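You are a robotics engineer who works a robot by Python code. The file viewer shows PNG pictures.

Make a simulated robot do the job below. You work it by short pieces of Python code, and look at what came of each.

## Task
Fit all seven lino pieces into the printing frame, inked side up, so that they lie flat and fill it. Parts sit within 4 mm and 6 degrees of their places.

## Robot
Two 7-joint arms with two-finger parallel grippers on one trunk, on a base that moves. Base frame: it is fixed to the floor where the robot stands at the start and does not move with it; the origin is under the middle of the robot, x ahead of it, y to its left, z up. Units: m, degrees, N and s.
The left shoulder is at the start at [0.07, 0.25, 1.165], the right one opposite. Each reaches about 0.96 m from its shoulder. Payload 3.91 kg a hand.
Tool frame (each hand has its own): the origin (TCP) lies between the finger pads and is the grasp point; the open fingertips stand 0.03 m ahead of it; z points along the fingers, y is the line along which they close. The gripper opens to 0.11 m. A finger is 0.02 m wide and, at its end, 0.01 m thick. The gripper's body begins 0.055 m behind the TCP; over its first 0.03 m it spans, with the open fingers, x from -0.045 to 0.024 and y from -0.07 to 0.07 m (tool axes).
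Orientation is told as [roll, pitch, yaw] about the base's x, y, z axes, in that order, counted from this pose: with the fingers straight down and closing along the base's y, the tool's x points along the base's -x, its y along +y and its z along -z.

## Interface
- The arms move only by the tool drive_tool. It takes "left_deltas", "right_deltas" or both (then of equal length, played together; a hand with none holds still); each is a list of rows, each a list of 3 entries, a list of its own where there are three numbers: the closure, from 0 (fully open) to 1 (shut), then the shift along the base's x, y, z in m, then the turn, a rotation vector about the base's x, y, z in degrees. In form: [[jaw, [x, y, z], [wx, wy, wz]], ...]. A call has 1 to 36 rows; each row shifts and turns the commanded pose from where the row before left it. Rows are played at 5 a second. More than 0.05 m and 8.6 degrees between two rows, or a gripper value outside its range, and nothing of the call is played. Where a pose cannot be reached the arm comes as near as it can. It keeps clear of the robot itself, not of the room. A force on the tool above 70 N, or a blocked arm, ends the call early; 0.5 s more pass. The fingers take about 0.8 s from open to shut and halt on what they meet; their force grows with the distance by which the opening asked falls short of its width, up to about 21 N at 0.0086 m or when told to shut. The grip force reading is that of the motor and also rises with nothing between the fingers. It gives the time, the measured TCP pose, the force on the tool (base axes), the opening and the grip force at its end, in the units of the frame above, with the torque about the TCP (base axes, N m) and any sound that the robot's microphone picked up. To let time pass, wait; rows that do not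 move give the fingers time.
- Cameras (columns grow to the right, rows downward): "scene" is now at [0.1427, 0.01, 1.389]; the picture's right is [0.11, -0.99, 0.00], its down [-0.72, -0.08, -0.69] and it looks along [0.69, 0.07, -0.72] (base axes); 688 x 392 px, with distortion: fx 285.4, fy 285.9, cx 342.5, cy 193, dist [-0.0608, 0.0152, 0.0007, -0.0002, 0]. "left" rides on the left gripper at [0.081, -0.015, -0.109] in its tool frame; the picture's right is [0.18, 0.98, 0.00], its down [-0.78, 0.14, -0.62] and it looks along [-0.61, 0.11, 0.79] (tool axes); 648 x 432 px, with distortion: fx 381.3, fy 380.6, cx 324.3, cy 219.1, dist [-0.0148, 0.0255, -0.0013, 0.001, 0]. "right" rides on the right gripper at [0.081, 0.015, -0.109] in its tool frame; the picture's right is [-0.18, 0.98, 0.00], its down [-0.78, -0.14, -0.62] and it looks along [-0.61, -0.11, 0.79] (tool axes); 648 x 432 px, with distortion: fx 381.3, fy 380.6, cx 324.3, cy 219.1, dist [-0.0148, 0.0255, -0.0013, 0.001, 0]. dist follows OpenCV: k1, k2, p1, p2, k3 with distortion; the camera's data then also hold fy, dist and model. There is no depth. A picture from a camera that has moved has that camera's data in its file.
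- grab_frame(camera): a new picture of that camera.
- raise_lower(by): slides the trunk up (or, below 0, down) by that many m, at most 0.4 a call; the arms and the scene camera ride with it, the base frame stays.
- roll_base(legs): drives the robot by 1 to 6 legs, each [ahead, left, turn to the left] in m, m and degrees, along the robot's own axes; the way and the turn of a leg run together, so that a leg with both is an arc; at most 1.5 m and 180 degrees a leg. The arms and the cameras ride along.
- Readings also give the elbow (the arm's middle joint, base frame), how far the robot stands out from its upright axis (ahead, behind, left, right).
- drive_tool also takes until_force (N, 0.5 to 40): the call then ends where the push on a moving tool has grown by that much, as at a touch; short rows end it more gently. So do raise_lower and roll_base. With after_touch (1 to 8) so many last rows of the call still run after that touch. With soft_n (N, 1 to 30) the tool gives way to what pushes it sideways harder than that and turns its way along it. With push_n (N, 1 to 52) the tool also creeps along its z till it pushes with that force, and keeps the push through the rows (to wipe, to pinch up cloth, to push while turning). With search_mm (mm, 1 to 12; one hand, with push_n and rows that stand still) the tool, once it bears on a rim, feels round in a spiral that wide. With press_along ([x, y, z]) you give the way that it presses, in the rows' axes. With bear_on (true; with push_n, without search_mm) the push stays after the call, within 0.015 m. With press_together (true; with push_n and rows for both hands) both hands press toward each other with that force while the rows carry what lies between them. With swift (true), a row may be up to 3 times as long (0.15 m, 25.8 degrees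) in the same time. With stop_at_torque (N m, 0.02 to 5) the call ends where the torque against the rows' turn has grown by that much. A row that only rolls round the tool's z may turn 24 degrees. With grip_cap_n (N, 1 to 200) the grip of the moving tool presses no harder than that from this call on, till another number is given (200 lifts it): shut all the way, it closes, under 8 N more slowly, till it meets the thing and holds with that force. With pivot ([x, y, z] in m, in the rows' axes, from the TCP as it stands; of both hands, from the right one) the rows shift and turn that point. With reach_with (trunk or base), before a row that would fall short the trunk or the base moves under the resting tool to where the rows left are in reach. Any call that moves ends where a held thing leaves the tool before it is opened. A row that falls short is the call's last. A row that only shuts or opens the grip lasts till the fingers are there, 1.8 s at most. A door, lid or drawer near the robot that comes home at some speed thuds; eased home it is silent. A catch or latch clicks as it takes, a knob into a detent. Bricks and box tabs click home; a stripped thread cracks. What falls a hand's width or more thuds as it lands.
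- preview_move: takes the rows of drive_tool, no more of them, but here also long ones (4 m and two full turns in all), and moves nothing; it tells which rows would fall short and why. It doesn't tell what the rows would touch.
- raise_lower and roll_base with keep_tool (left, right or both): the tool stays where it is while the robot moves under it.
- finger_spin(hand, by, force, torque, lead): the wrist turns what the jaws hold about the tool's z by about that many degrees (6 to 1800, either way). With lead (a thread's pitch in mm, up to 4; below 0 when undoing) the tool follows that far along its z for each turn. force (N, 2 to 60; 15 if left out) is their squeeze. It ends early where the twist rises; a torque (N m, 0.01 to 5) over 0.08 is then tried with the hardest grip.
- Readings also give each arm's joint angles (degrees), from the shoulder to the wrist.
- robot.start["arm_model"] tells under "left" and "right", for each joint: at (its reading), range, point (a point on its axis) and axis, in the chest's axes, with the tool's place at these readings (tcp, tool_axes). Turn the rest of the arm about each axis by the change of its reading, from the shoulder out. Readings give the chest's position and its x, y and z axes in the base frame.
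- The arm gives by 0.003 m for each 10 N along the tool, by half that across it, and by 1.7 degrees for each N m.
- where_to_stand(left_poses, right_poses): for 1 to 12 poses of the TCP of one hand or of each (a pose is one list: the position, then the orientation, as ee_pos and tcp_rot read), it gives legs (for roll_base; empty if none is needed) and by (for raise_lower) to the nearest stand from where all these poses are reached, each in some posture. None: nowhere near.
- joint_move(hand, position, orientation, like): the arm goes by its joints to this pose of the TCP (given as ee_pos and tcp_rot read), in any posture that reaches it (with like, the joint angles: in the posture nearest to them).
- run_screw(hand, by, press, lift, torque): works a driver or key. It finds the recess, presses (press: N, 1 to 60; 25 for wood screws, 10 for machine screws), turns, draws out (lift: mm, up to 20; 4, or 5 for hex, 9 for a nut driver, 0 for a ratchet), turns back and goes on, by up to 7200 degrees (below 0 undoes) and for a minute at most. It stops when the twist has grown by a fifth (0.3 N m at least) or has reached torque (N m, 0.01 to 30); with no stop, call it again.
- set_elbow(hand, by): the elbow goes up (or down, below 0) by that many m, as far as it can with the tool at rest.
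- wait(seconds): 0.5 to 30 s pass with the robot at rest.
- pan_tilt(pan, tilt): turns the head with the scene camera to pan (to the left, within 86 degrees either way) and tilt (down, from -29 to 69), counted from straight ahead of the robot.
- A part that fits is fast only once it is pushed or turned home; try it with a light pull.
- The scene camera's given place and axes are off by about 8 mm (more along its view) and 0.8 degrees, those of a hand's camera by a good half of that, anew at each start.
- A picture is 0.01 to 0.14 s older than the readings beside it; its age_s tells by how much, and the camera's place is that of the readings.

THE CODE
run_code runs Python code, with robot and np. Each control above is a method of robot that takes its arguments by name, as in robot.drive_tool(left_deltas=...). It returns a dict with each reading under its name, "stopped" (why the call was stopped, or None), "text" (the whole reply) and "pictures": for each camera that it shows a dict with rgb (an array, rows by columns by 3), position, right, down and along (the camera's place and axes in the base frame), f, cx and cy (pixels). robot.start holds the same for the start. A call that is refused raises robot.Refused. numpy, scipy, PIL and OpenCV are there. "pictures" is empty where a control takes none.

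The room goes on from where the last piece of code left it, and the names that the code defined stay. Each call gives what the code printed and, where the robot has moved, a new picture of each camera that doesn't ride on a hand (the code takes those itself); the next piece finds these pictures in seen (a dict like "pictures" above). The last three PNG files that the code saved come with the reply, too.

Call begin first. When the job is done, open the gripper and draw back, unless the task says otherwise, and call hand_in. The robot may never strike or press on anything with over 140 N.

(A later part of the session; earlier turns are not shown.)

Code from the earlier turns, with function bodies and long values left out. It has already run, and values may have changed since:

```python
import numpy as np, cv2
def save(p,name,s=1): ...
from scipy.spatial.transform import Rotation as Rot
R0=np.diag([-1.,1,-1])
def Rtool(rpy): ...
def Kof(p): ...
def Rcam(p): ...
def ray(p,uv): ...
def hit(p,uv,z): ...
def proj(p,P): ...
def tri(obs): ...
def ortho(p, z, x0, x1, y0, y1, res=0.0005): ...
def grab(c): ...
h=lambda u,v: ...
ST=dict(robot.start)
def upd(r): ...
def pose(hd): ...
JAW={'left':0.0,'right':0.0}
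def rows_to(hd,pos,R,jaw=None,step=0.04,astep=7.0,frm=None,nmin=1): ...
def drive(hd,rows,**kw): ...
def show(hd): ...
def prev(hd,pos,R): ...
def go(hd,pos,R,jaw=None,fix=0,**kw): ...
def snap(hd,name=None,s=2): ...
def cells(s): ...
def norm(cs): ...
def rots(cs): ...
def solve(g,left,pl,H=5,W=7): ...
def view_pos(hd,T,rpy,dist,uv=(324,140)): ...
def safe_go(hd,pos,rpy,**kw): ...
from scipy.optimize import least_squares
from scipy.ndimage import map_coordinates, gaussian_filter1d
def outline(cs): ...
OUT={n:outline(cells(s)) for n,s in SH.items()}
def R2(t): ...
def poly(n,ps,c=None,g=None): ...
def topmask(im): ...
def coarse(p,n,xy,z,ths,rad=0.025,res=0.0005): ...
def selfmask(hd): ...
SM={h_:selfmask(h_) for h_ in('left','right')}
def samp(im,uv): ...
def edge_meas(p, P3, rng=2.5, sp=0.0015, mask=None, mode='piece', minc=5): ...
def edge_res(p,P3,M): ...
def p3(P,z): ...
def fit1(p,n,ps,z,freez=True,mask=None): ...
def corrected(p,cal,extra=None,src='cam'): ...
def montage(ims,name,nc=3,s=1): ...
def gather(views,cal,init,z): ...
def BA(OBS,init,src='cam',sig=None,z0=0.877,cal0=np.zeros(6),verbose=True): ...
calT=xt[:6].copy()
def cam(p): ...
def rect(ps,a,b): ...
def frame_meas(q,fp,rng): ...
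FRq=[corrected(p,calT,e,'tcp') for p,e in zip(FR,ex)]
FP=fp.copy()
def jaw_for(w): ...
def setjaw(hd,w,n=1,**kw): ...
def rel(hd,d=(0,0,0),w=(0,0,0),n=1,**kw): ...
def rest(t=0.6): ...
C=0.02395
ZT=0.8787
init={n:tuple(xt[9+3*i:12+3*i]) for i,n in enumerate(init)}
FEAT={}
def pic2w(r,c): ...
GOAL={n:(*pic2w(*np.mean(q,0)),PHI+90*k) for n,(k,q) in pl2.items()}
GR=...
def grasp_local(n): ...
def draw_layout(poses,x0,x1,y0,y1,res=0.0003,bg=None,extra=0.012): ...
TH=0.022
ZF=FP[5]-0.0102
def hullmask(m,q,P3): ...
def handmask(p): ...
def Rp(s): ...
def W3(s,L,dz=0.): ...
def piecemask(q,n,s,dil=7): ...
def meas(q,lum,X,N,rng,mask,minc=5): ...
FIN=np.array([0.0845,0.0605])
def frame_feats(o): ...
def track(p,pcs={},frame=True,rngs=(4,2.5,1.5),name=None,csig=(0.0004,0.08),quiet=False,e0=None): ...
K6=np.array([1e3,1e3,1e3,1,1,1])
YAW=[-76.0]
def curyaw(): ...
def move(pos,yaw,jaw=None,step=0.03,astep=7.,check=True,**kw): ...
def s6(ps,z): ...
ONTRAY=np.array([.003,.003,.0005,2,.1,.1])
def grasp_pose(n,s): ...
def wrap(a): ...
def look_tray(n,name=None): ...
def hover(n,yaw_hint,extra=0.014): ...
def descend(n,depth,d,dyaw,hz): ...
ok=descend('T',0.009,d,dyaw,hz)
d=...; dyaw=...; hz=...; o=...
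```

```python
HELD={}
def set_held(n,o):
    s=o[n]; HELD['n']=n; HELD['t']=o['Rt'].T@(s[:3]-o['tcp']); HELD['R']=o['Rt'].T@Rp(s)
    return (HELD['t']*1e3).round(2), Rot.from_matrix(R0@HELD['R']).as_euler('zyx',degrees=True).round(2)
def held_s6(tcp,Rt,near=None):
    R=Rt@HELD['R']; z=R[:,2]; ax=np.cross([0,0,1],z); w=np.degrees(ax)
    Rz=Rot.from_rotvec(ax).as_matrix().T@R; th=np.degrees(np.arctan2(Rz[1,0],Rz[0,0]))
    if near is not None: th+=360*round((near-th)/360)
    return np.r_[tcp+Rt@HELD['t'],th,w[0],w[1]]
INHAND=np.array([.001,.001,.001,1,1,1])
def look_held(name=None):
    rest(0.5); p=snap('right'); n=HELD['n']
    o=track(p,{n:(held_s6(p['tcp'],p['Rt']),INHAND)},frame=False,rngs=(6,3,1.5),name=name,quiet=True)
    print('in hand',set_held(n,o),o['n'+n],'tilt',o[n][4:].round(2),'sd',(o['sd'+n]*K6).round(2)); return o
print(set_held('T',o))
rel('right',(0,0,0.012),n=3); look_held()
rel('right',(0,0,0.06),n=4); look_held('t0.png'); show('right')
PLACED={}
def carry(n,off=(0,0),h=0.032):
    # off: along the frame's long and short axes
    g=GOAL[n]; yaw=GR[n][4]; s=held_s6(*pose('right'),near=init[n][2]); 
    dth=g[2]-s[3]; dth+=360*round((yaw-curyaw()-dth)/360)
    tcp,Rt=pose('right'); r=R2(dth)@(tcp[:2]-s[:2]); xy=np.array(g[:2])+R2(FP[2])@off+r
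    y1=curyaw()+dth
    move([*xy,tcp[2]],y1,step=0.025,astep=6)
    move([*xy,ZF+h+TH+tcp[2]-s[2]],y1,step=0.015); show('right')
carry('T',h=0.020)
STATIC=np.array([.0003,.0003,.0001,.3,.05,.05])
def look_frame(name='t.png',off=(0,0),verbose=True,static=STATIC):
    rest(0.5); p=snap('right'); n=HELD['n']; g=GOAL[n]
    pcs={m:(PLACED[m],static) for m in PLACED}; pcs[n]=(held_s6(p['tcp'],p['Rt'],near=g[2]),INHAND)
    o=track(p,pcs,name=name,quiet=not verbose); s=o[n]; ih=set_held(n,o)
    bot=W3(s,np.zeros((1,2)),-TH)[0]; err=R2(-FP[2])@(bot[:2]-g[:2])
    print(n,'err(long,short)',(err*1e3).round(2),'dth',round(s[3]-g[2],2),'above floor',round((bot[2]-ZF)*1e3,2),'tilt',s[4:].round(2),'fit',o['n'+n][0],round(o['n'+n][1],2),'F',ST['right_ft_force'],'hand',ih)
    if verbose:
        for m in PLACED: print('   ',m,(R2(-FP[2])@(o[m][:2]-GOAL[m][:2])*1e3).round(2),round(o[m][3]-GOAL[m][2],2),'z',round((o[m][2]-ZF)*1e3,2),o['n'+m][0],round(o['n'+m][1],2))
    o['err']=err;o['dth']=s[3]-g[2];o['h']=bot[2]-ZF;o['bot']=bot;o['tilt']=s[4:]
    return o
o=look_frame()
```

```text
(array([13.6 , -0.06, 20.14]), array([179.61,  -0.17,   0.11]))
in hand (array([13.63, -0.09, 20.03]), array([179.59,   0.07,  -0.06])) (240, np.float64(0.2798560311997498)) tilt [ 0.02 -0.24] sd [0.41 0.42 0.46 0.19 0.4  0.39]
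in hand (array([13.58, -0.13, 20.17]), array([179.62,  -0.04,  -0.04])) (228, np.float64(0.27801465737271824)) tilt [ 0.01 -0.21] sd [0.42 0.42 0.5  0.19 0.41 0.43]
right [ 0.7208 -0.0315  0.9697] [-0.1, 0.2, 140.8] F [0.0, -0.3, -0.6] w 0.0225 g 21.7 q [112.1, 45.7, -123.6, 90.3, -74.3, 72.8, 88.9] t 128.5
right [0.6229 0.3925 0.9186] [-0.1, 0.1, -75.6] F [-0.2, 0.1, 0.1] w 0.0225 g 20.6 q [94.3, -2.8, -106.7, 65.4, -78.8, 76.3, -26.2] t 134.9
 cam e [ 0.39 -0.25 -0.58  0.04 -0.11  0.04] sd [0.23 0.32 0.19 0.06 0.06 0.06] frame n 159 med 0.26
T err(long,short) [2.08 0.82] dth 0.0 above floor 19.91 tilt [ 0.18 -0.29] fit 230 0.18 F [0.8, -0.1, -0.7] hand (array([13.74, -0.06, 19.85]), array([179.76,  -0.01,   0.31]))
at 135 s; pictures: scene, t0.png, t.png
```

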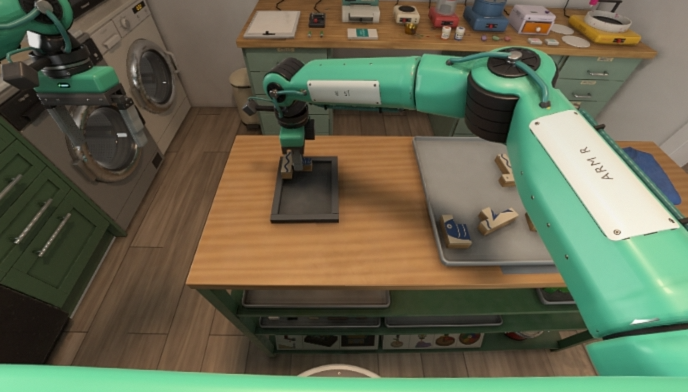

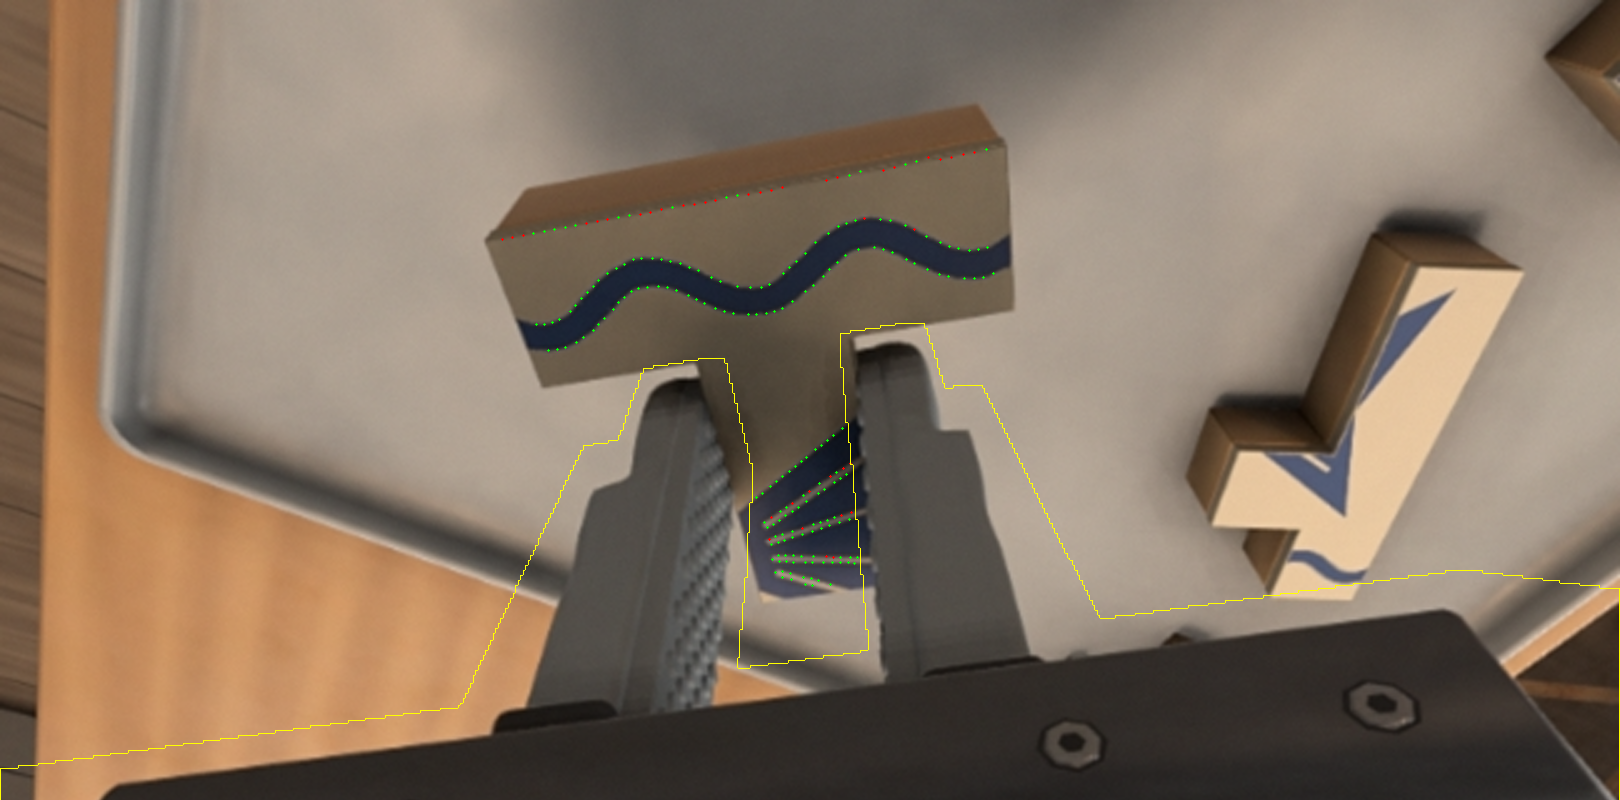

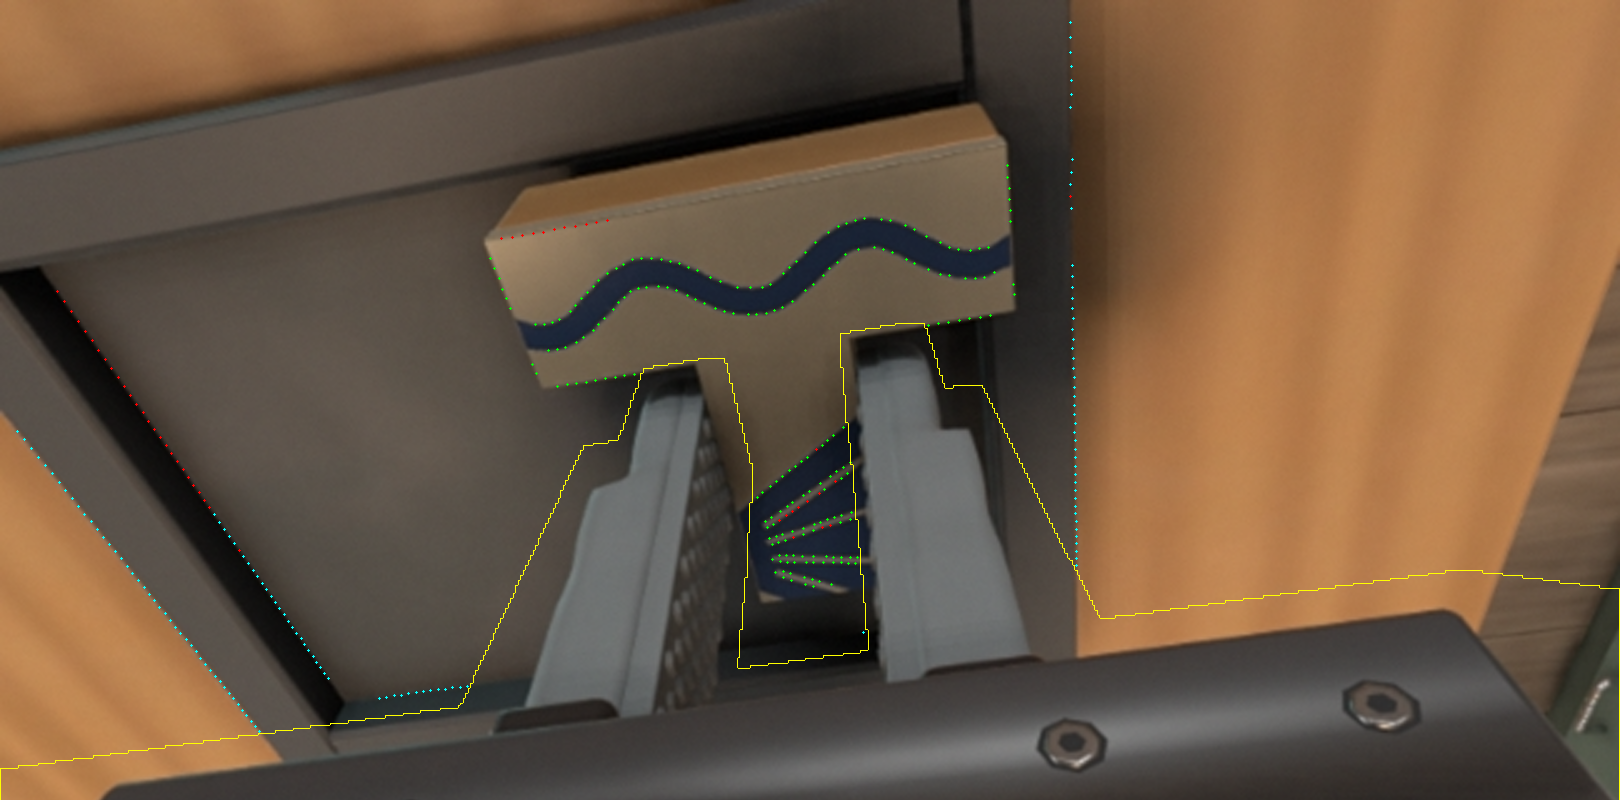

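```python
def frame_feats(o):
    X=[];N=[];K=[]
    for ax,s in((0,1),(0,-1),(1,1),(1,-1)):
        nl=np.zeros(2);nl[ax]=s;nn=R2(FP[2])@nl;tt=np.array([-nn[1],nn[0]]);dc=(o[:2]-FP[:2])@nn;h_=o[2]-FP[5]
        if dc<FP[3+ax]-0.003:
            for t in np.arange(-FP[4-ax]+0.003,FP[4-ax]-0.002,0.002): X.append([*(FP[:2]+nn*FP[3+ax]+tt*t),FP[5]]);N.append([*-nn,0]);K.append(0)
        if (FIN[ax]-dc)/h_>0.25:
            for t in np.arange(-FIN[1-ax]+0.008,FIN[1-ax]-0.008,0.003): X.append([*(FP[:2]+nn*FIN[ax]+tt*t),ZF]);N.append([*nn,0]);K.append(1)
        if (ax,s)!=(1,-1) and (FIN[ax]-dc)/h_<0.0:
            for t in np.arange(-FIN[1-ax]+0.005,FIN[1-ax]-0.005,0.002): X.append([*(FP[:2]+nn*(FIN[ax]+0.0017)+tt*t),FP[5]]);N.append([*-nn,0]);K.append(2)
    return np.array(X),np.array(N),np.array(K)
def track(p,pcs={},frame=True,rngs=(4,2.5,1.5),name=None,csig=(0.0004,0.08),quiet=False,e0=None):
    names=list(pcs); lum=(p['rgb'][...,0].astype(float)+p['rgb'][...,1])/2; hm=handmask(p)
    x0=np.r_[np.zeros(6),np.ravel([pcs[n][0] for n in names])]; sg=np.r_[[csig[0]]*3,[csig[1]]*3,np.ravel([pcs[n][1] for n in names])]; x=x0.copy()
    if e0 is not None: x[:6]=e0
    for rng in rngs:
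        q=corrected(p,calT,x[:6],'tcp'); S={n:x[6+6*i:12+6*i] for i,n in enumerate(names)}; PM={n:piecemask(q,n,S[n]) for n in names}; ms=[]
        for n in names:
            F=FEAT[n]; m1=hm.copy(); m0=hm.copy()
            for o in names:
                if o!=n:
                    m0|=PM[o]
                    if S[o][2]>S[n][2]+0.0015: m1|=PM[o]
            X=W3(S[n],F[:,:2]);N=np.c_[F[:,2:4],np.zeros(len(F))]@Rp(S[n]).T; parts=[]
            facing=((q['position']-X)*N).sum(1)>-0.002
            for ty,m in((0,m0),(1,m1)):
                sel=np.nonzero((F[:,4]==ty)&~(facing&(ty==0)))[0]; i,um,nn=meas(q,lum,X[sel],N[sel],rng,m,6); parts.append((F[sel[i],:2],um,nn))
            ms.append([np.vstack(z) for z in zip(*parts)])
        if frame:
            m=hm.copy()
            for n in names: m|=PM[n]
            X,N,K=frame_feats(q['position']); i,um,nn=meas(q,lum,X,N,rng,m,3.5); fm=(X[i],um,nn,np.where(K[i]==0,1,0.5))
        def f(x,split=False):
            q=corrected(p,calT,x[:6],'tcp')
            r=[((proj(q,W3(x[6+6*i:12+6*i],L))-um)*nn).sum(1) for i,(L,um,nn) in enumerate(ms)]
            if frame: r.append(((proj(q,fm[0])-fm[1])*fm[2]).sum(1)*fm[3])
            if split: return r
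            r=np.concatenate(r); c=0.35*rng; r=np.sign(r)*c*np.sqrt(np.log1p((r/c)**2))
            return np.r_[r/0.8,(x-x0)/sg]
        r=least_squares(f,x,x_scale=np.minimum(sg,np.tile([1e-3]*3+[.3]*3,len(names)+1)),method='lm');x=r.x
    sd=np.sqrt(np.diag(np.linalg.inv(r.jac.T@r.jac))); rs=f(x,True)
    out={'e':x[:6],'sde':sd[:6],'q':corrected(p,calT,x[:6],'tcp'),'p':p}
    q0=cam(p); dR=Rot.from_rotvec(x[3:6],degrees=True).as_matrix()
    out['tcp']=out['q']['position']+dR@(p['tcp']-q0['position']); out['Rt']=dR@p['Rt']
    for i,n in enumerate(names): out[n]=x[6+6*i:12+6*i]; out['sd'+n]=sd[6+6*i:12+6*i]; out['n'+n]=(len(rs[i]),round(float(np.median(abs(rs[i]))),2) if len(rs[i]) else 9)
    if not quiet:
        print(' cam e',(x[:6]*K6).round(2),'sd',(sd[:6]*K6).round(2),('frame n %d med %.2f'%(len(rs[-1]),np.median(abs(rs[-1])))) if frame and len(rs[-1]) else '')
    if name:
        q=out['q'];v=cv2.resize(p['rgb'],None,fx=2.5,fy=2.5,interpolation=cv2.INTER_CUBIC)
        v=(255*(v/255.)**0.75).astype(np.uint8)
        for i,(L,um,nn) in enumerate(ms):
            for u,e in zip(um,rs[i]): cv2.circle(v,tuple(np.round((u+.5)*2.5-.5).astype(int).tolist()),1,(0,255,0) if abs(e)<.5 else (255,0,0),-1)
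        if frame:
            for u,e in zip(fm[1],rs[-1]): cv2.circle(v,tuple(np.round((u+.5)*2.5-.5).astype(int).tolist()),1,(0,255,255) if abs(e)<.5 else (255,0,0),-1)
        save(v[:760],name)
    return out
def steer(o,off,h,tilt=False,n=1,force=None,gain=1.0,verbose=False,name='t.png'):
    d=R2(FP[2])@(np.array(off)*1e-3-o['err'])*gain; dz=h*1e-3-o['h']
    w=np.array([0,0,-o['dth']*gain])
    if tilt: w[:2]=-o['tilt']
    # turn about the piece's bottom centre
    r=o['tcp']-o['bot']; dd=Rot.from_rotvec(w,degrees=True).apply(r)-r
    kw={} if force is None else {'until_force':force}
    rel('right',np.r_[d,dz]+dd,w,n=n,**kw)
    return look_frame(name,verbose=verbose)
o=look_frame()
o=steer(o,(-1.5,-1.5),14)
o=steer(o,(-1.5,-1.5),4,n=3,force=4)
o=steer(o,(0.3,0),3,verbose=True)
```

```text
cam e [ 0.37 -0.   -0.55  0.06 -0.1   0.07] sd [0.23 0.17 0.18 0.06 0.06 0.05] frame n 219 med 0.17
T err(long,short) [2.15 1.13] dth 0.02 above floor 20.04 tilt [ 0.2  -0.35] fit 219 0.18 F [0.9, -0.3, -0.2] hand (array([13.76, -0.06, 19.82]), array([179.76,  -0.02,   0.38]))
T err(long,short) [-2.2  -1.88] dth 0.03 above floor 13.74 tilt [ 0.32 -0.26] fit 219 0.17 F [0.1, 0.3, -1.3] hand (array([13.78, -0.06, 19.79]), array([179.75,   0.01,   0.33]))
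T err(long,short) [-2.11 -0.9 ] dth 0.04 above floor 4.22 tilt [ 0.29 -0.24] fit 219 0.18 F [-0.6, -0.2, -0.3] hand (array([13.79, -0.05, 19.74]), array([179.76,   0.04,   0.31]))
 cam e [-0.08 -0.21 -0.99  0.09 -0.08  0.03] sd [0.22 0.17 0.19 0.07 0.07 0.05] frame n 157 med 0.16
T err(long,short) [0.85 0.11] dth 0.11 above floor 3.17 tilt [ 0.38 -0.26] fit 219 0.17 F [-0.8, 0.2, 0.4] hand (array([13.79, -0.07, 19.74]), array([179.78,   0.03,   0.34]))
at 140 s; pictures: scene, t.png
```

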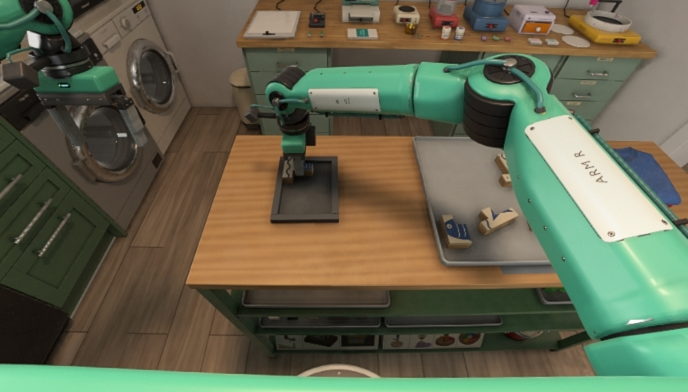

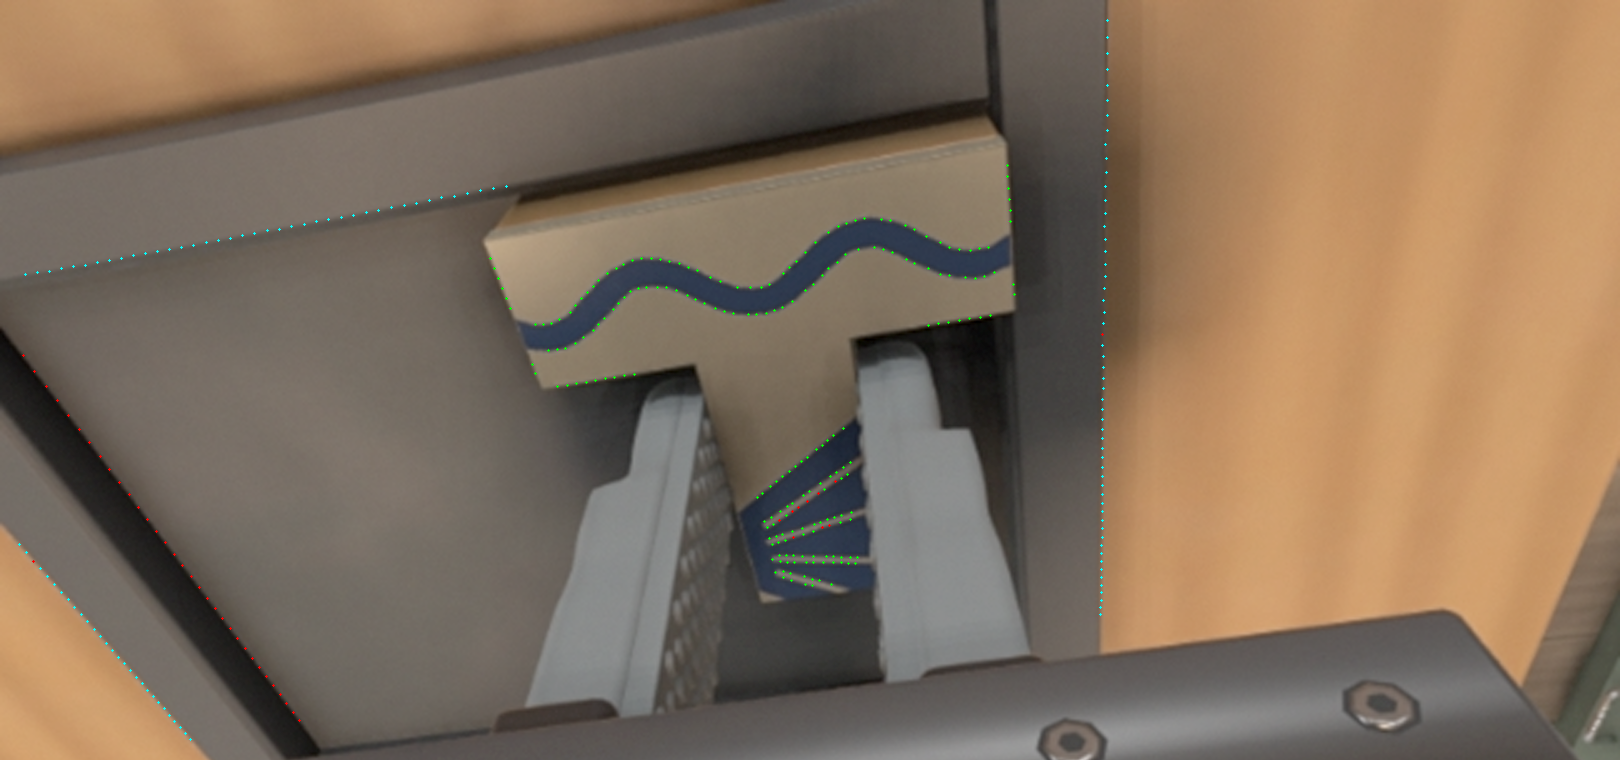

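```python
for zf in (0.0094,0.0098,0.0102,0.0106,0.011):
    ZF=FP[5]-zf; rr={0:[],1:[],2:[]}
    for q in FRq:
        X,N,K=frame_feats(q['position']); lum=(q['rgb'][...,0].astype(float)+q['rgb'][...,1])/2
        i,um,nn=meas(q,lum,X,N,1.5,SM['right'],3.5); r=((proj(q,X[i])-um)*nn).sum(1)
        for k in rr: rr[k]+=list(r[K[i]==k])
    print(zf,{k:(len(v),round(np.median(v),2)) for k,v in rr.items()})
ZF=FP[5]-0.0102
o=steer(o,(0.4,0),2,gain=0.6)
```

```text
0.0094 {0: (1727, np.float64(0.02)), 1: (517, np.float64(0.75)), 2: (178, np.float64(0.09))}
0.0098 {0: (1727, np.float64(0.02)), 1: (520, np.float64(0.55)), 2: (178, np.float64(0.09))}
0.0102 {0: (1727, np.float64(0.02)), 1: (520, np.float64(0.36)), 2: (178, np.float64(0.09))}
0.0106 {0: (1727, np.float64(0.02)), 1: (520, np.float64(0.17)), 2: (178, np.float64(0.09))}
0.011 {0: (1727, np.float64(0.02)), 1: (521, np.float64(-0.03)), 2: (178, np.float64(0.09))}
T err(long,short) [ 0.01 -0.12] dth -0.01 above floor 1.59 tilt [ 0.24 -0.26] fit 219 0.17 F [-0.5, 0.5, -1.0] hand (array([13.79, -0.06, 19.76]), array([179.77,   0.03,   0.31]))
at 141 s; pictures: scene, t.png
```

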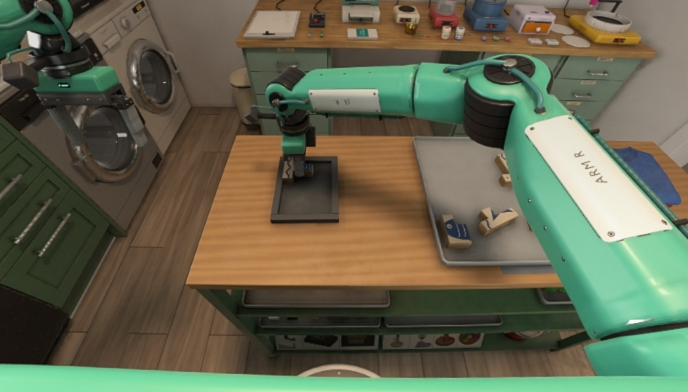

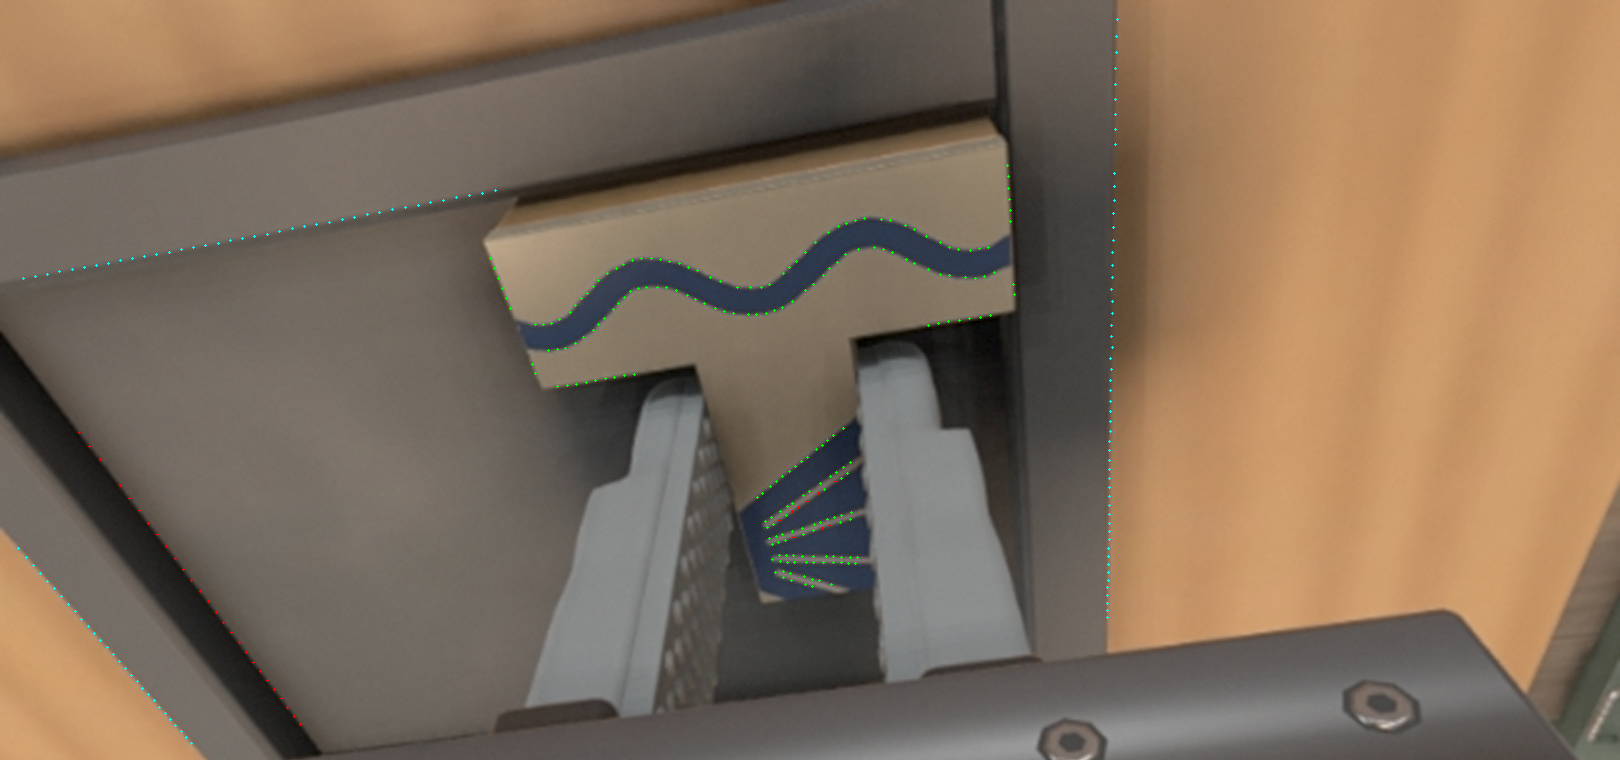

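```python
ZF=FP[5]-0.011
o=look_frame(verbose=False)
r=rel('right',(0,0,-0.004),n=4,until_force=3)
o=look_frame()
```

```text
T err(long,short) [ 0.03 -0.09] dth -0.0 above floor 2.39 tilt [ 0.25 -0.26] fit 219 0.17 F [0.6, 0.0, -1.3] hand (array([13.79, -0.06, 19.74]), array([179.78,   0.04,   0.31]))
STOPPED stopped in row 4 (right hand): the force on the tool changed by as much as was asked; the commanded pose now lies on the row's line, as far along as the tool got
 cam e [ 0.85  0.05  0.33  0.01 -0.09  0.03] sd [0.22 0.17 0.18 0.06 0.07 0.05] frame n 152 med 0.08
T err(long,short) [ 0.15 -0.08] dth 0.01 above floor 1.44 tilt [ 0.17 -0.23] fit 219 0.18 F [-1.1, -0.1, 0.9] hand (array([13.78, -0.07, 19.77]), array([179.78,   0.02,   0.28]))
at 143 s; pictures: scene, t.png
```

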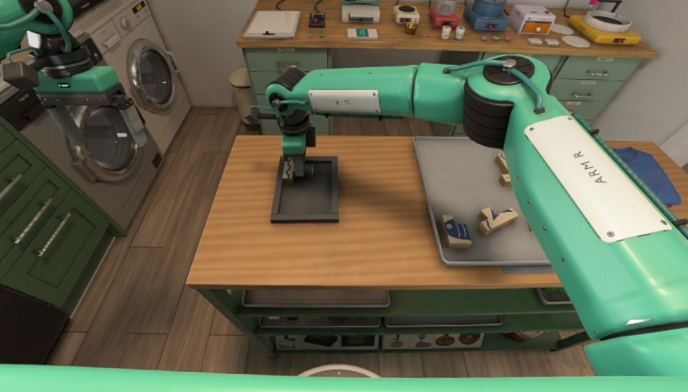

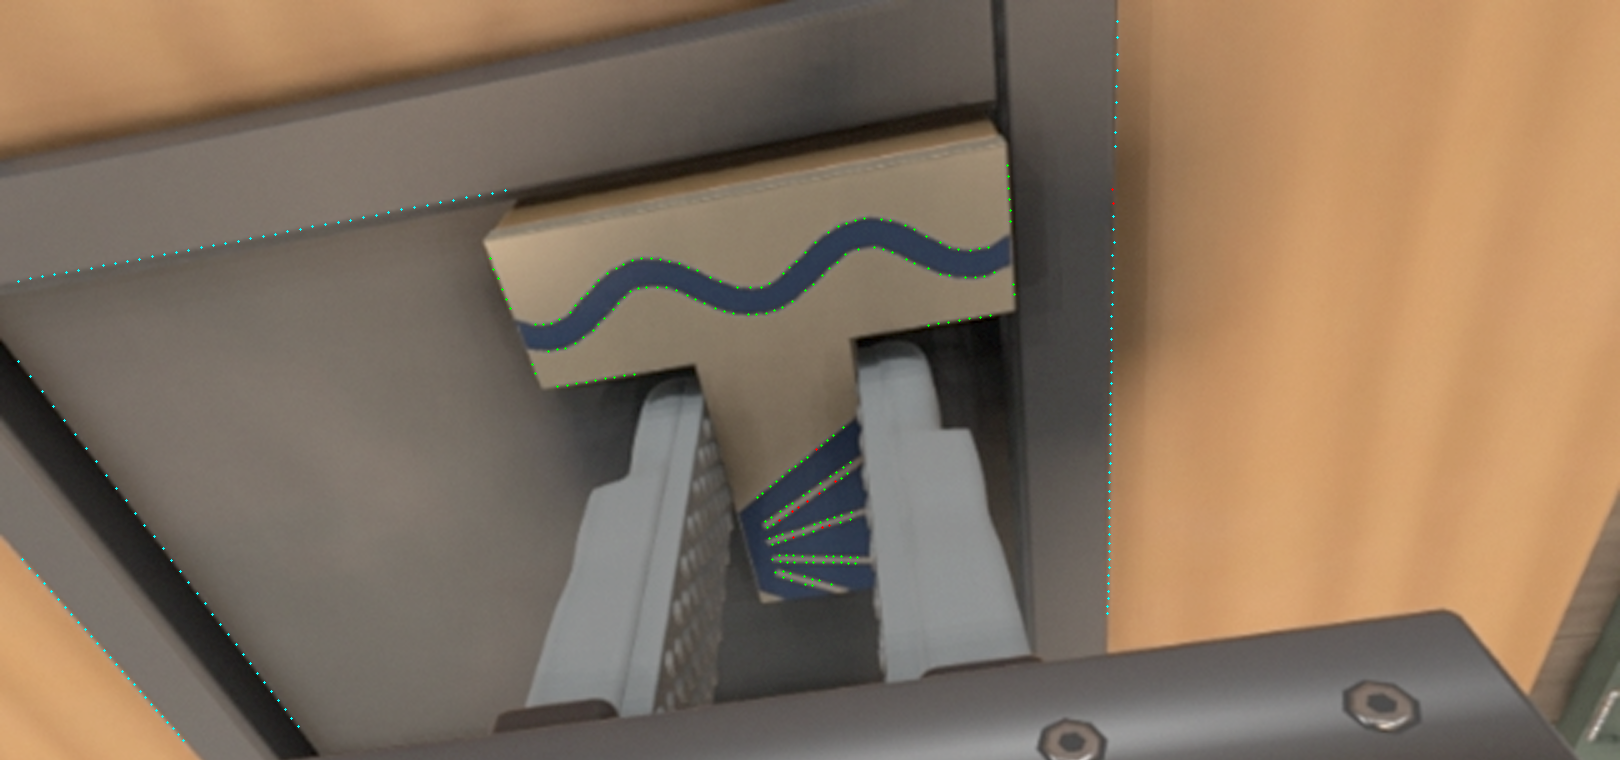

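```python
TH=0.0233; ZP=ZF+TH
LOOSE=np.array([.001,.001,.0003,1,.2,.2])
def survey(name='t.png',prior=LOOSE,update=True):
    rest(0.5); p=snap('right'); o=track(p,{m:(PLACED[m],prior) for m in PLACED},name=name)
    for m in PLACED:
        print('   ',m,(R2(-FP[2])@(o[m][:2]-GOAL[m][:2])*1e3).round(2),round(o[m][3]-GOAL[m][2],2),'z',round((o[m][2]-ZF)*1e3,2),'tilt',o[m][4:].round(2),o['n'+m],'sd',(o['sd'+m]*K6).round(2))
        if update and o['n'+m][0]>40: PLACED[m]=np.r_[o[m][:2],ZP,o[m][3],0,0]
    return o
def release(o,extra=0.007,up=0.05):
    n=HELD['n']; w=grasp_local(n)[2]
    PLACED[n]=np.r_[o['bot'][:2],ZP,o[n][3],0,0]
    setjaw('right',w+extra,n=2); HELD.clear(); rest(0.5); show('right')
    survey('t0.png',prior=np.array([.001,.001,.002,1,1,1]),update=False)
    rel('right',(0,0,0.015),n=4); rel('right',(0,0,up-0.015),n=2)
    return survey()
o=release(o)
```

```text
right [0.6207 0.3909 0.8984] [-0.2, 0.1, -75.6] F [0.3, 0.4, 0.0] w 0.0303 g 0.0 q [92.8, -2.9, -107.5, 65.3, -79.8, 75.0, -26.0] t 144.8
 cam e [ 0.87  0.02  0.28  0.   -0.09  0.04] sd [0.22 0.17 0.18 0.06 0.07 0.06] frame n 144 med 0.09
    T [ 0.23 -0.22] -0.01 z 23.37 tilt [ 0.15 -0.11] (225, 0.19) sd [0.09 0.15 0.24 0.17 0.22 0.38]
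 cam e [ 0.17  0.96 -0.18  0.07 -0.05 -0.02] sd [0.24 0.21 0.16 0.05 0.05 0.05] frame n 236 med 0.07
    T [ 0.16 -0.47] -0.12 z 23.35 tilt [0.08 0.02] (255, 0.15) sd [0.09 0.13 0.21 0.11 0.16 0.19]
at 148 s; pictures: scene, t0.png, t.png
```

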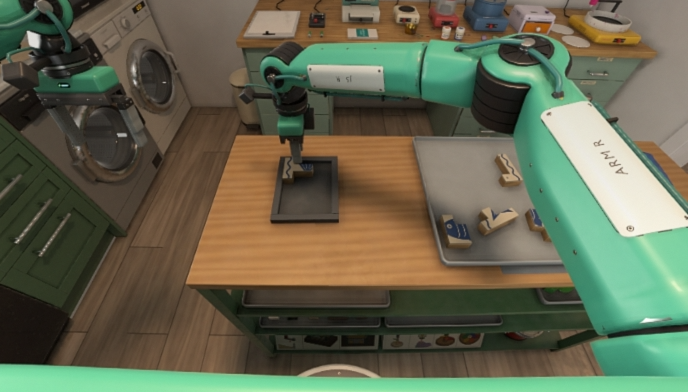

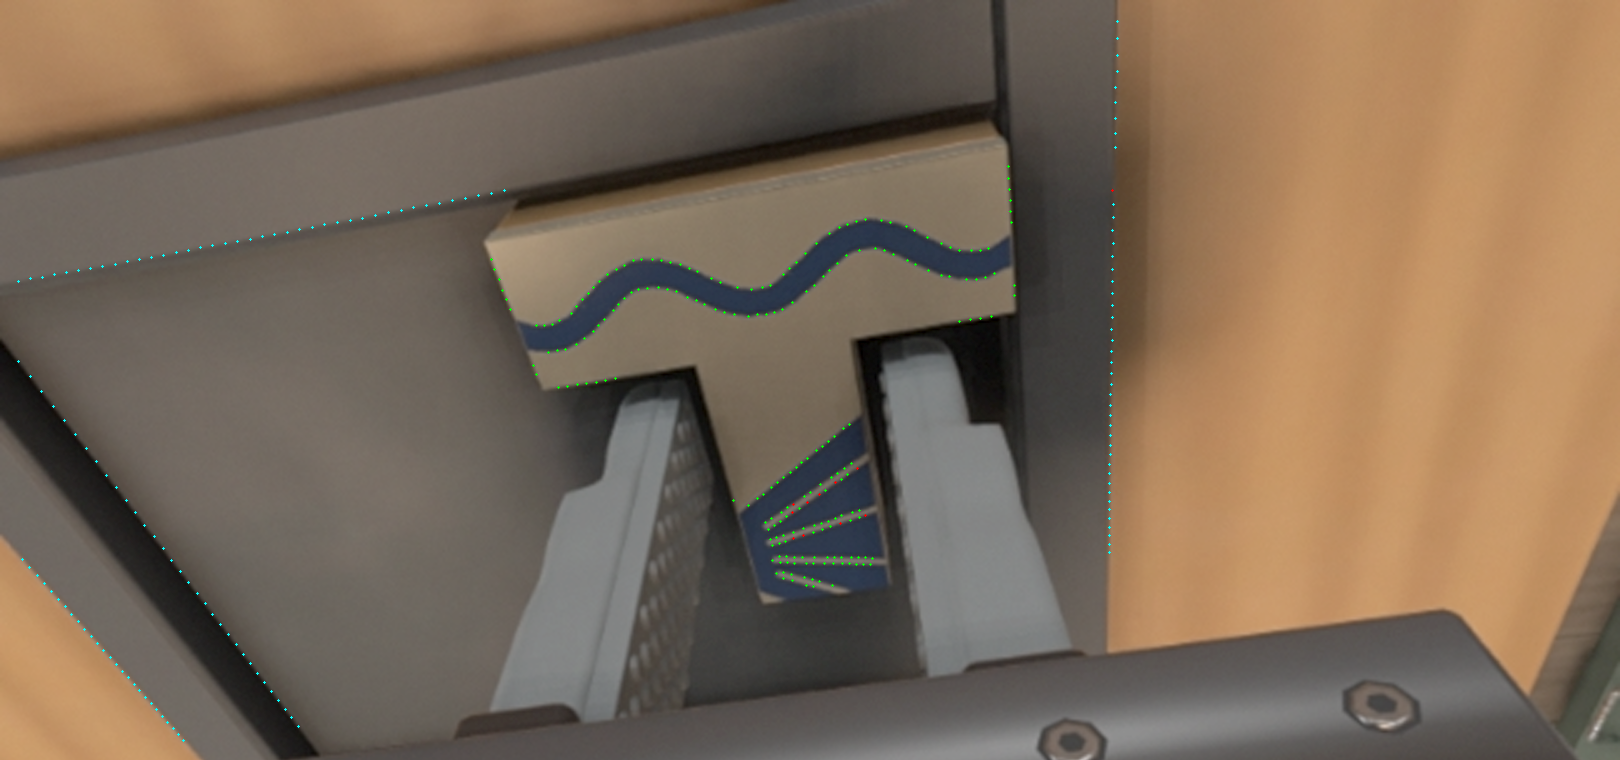

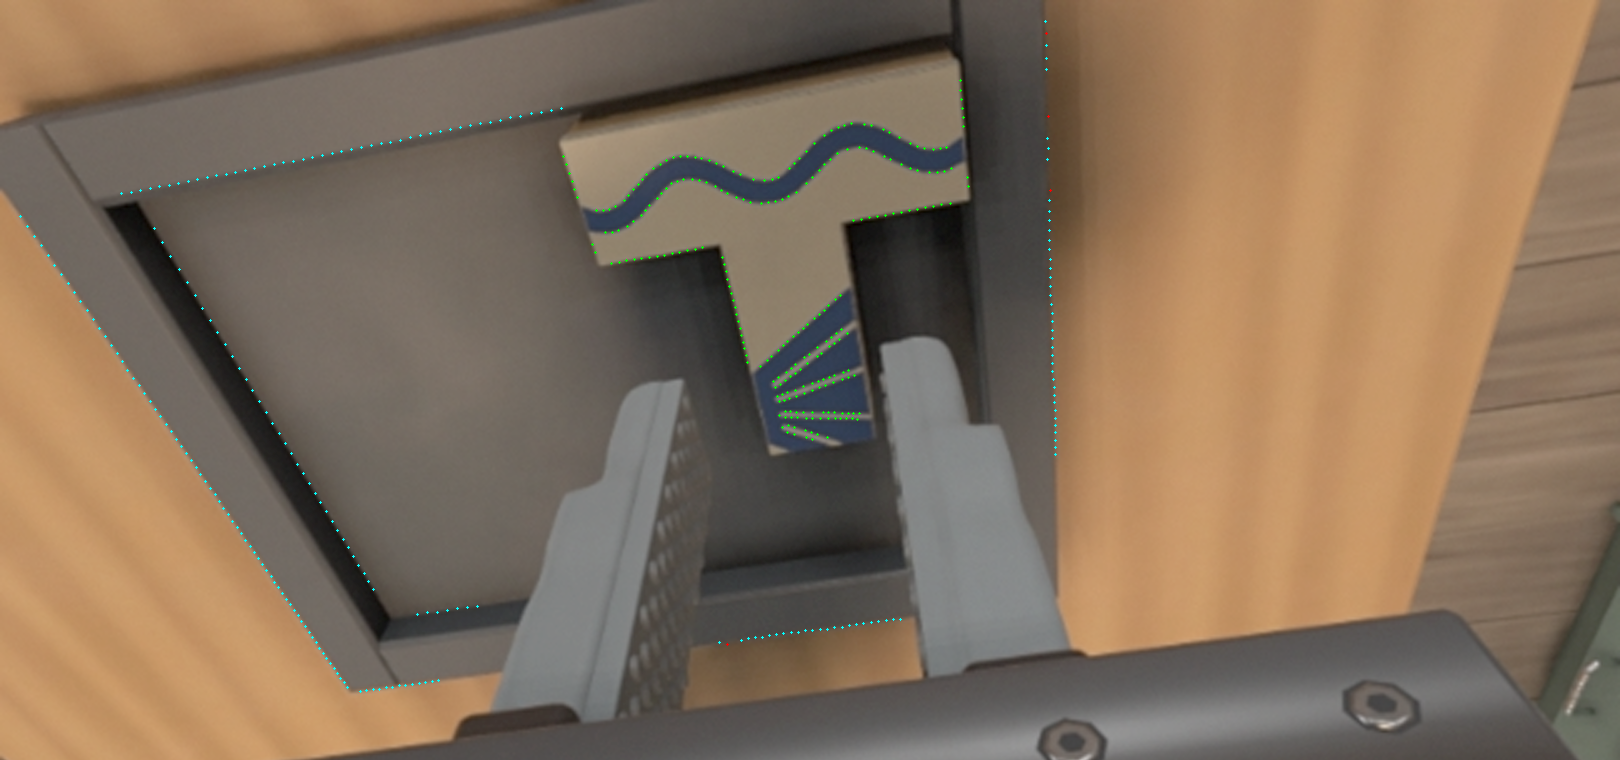

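```python
def pick(n,yaw_hint,depth,extra=0.014):
    hover(n,yaw_hint,extra)
    d,dyaw,hz,o=look_tray(n)
    if o['n'+n][0]<60 or o['n'+n][1]>0.4 or np.linalg.norm(d)>0.005: raise Exception('bad fit')
    if not descend(n,depth,d,dyaw,hz): raise Exception('touch')
    setjaw('right',0.0); rest(); show('right')
    d,dyaw,hz,o=look_tray(n); print(set_held(n,o))
    rel('right',(0,0,0.012),n=3); look_held()
    rel('right',(0,0,0.06),n=4); look_held('t.png'); show('right')
pick('Y',-232,0.007)
```

```text
right [ 0.5806 -0.0741  0.9205] [-0.1, 0.2, 127.8] F [0.2, -0.2, -0.2] w 0.0617 g 0.1 q [111.2, 62.3, -124.9, 117.4, -88.9, 71.3, 116.1] t 154.9
Y pose [580.31 -85.79 878.58  37.8   -0.04  -0.01] (197, 0.13) off [-0.48  0.35] dyaw -0.0 tips above top 12.43
Y pose [580.86 -84.81 878.49  37.64  -0.04  -0.02] (196, 0.1) off [-0.1  -0.09] dyaw -0.06 tips above top 3.29
Y pose [580.66 -84.22 878.99  37.65  -0.03  -0.01] (193, 0.14) off [ 0.4  -0.11] dyaw -0.05 tips above top -7.66
right [ 0.58   -0.0721  0.9015] [-0.1, 0.2, 127.7] F [0.7, 0.2, 0.2] w 0.0617 g 0.0 q [108.9, 61.8, -125.4, 117.0, -90.8, 69.3, 116.8] t 158.2
right [ 0.5799 -0.0721  0.9016] [0.1, 0.0, 127.9] F [0.3, 0.6, -0.6] w 0.0468 g 20.2 q [108.9, 61.8, -125.3, 116.9, -90.7, 69.5, 116.7] t 159.8
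Y pose [580.67 -84.46 879.17  37.84  -0.01   0.01] (158, 0.11) off [ 0.56 -0.33] dyaw -0.06 tips above top -7.78
(array([10.18,  6.96, 22.23]), array([-90.06,  -0.01,  -0.08]))
in hand (array([10.18,  6.99, 22.12]), array([-90.  ,   0.09,   0.1 ])) (144, 0.09) tilt [-0.2  0.1] sd [0.42 0.42 0.45 0.14 0.52 0.38]
in hand (array([ 9.93,  6.91, 22.64]), array([-89.93,  -0.18,   0.38])) (153, 0.14) tilt [-0.15  0.49] sd [0.41 0.42 0.46 0.13 0.49 0.34]
right [ 0.5804 -0.0729  0.9727] [0.1, 0.0, 127.9] F [-0.1, 0.3, -0.9] w 0.0468 g 21.5 q [114.8, 63.7, -120.6, 118.1, -84.4, 77.9, 115.1] t 164.3
at 164 s; pictures: scene, t0.png, t.png
```

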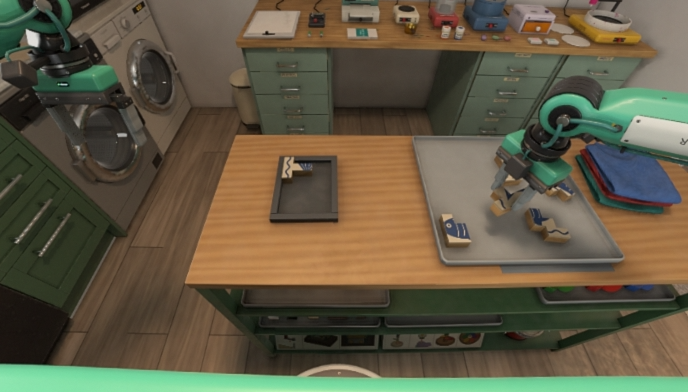

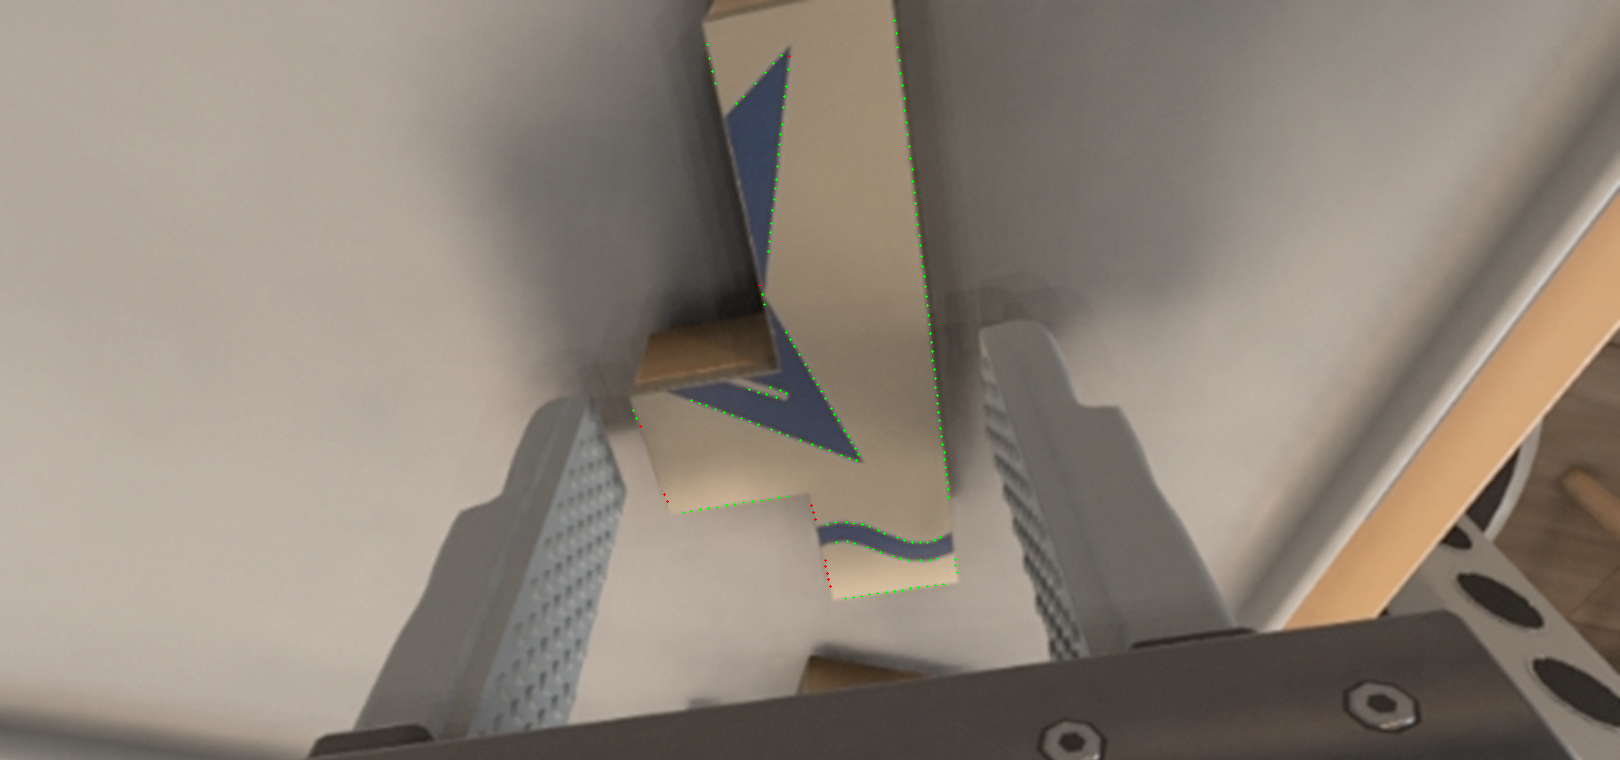

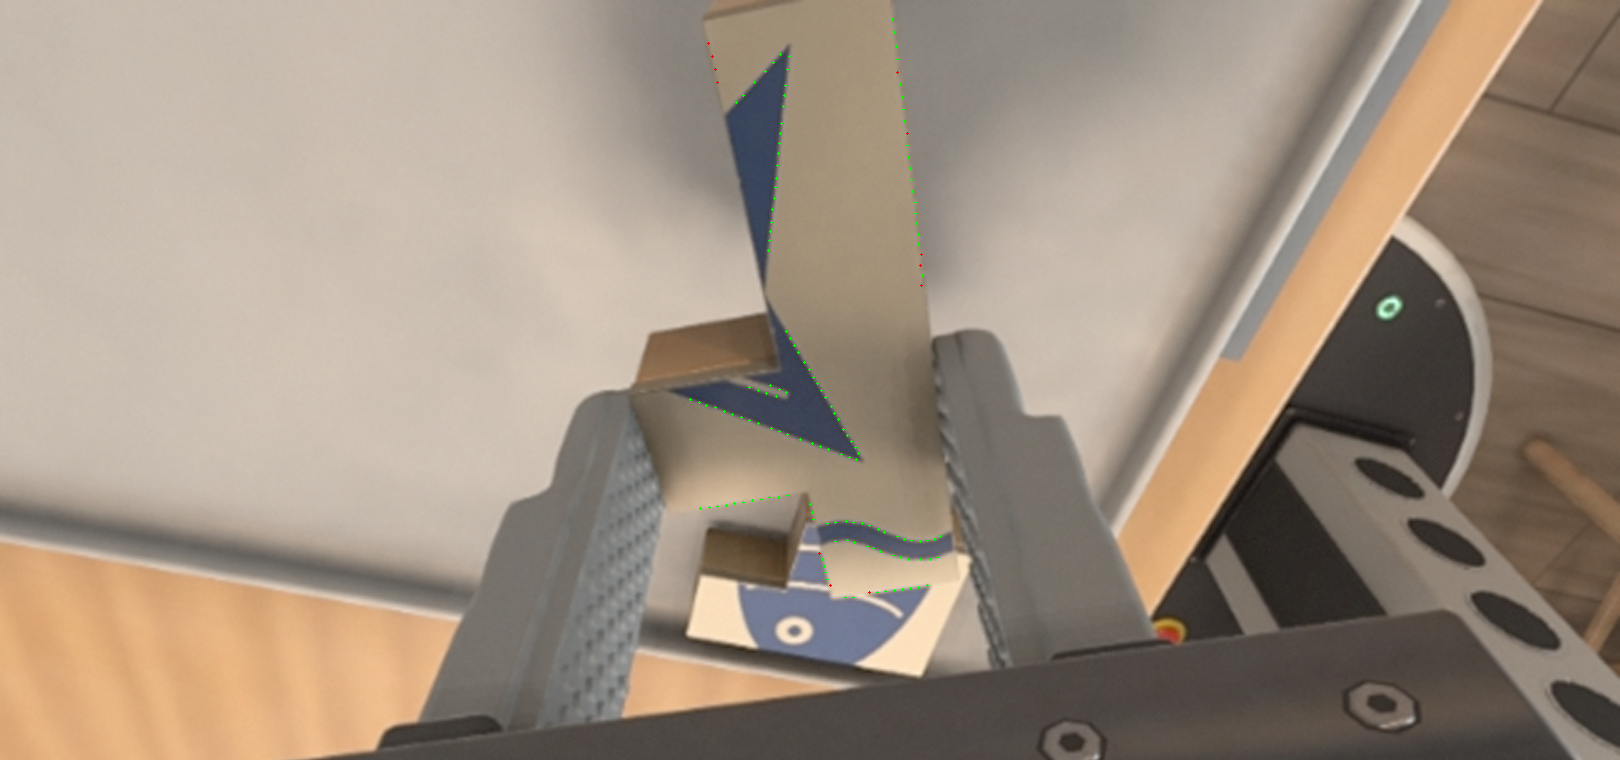

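```python
INHAND=np.array([.0005,.0005,.0005,.5,.4,.4])
carry('Y',off=np.array([0.0015,-0.0015]),h=0.034)
o=look_frame()
o=steer(o,(1.2,-1.2),27,verbose=True)
```

```text
right [0.646  0.3493 0.9355] [-0.1, 0.0, -76.0] F [0.2, -0.7, -0.2] w 0.0468 g 20.4 q [94.7, 3.4, -103.1, 69.1, -81.0, 79.6, -27.6] t 171.9
 cam e [ 0.08  0.52 -0.47  0.12 -0.08 -0.09] sd [0.22 0.23 0.19 0.06 0.05 0.05] frame n 143 med 0.05
Y err(long,short) [ 1.67 -1.39] dth -0.28 above floor 34.05 tilt [ 0.2  -0.33] fit 153 0.09 F [-0.1, 0.9, -0.3] hand (array([10.1 ,  6.96, 22.29]), array([-89.99,   0.01,   0.37]))
    T [-0.16 -0.83] 0.02 z 23.3 119 0.41
 cam e [ 0.67 -0.43 -0.29 -0.02 -0.17  0.03] sd [0.21 0.23 0.19 0.06 0.05 0.05] frame n 133 med 0.10
Y err(long,short) [ 1.56 -0.42] dth 0.31 above floor 26.61 tilt [ 0.1  -0.39] fit 153 0.09 F [-0.5, 0.3, -1.4] hand (array([10.23,  6.96, 22.07]), array([-90.01,   0.16,   0.34]))
    T [-0.17 -0.28] -0.07 z 23.29 126 0.42
at 174 s; pictures: scene, t.png
```

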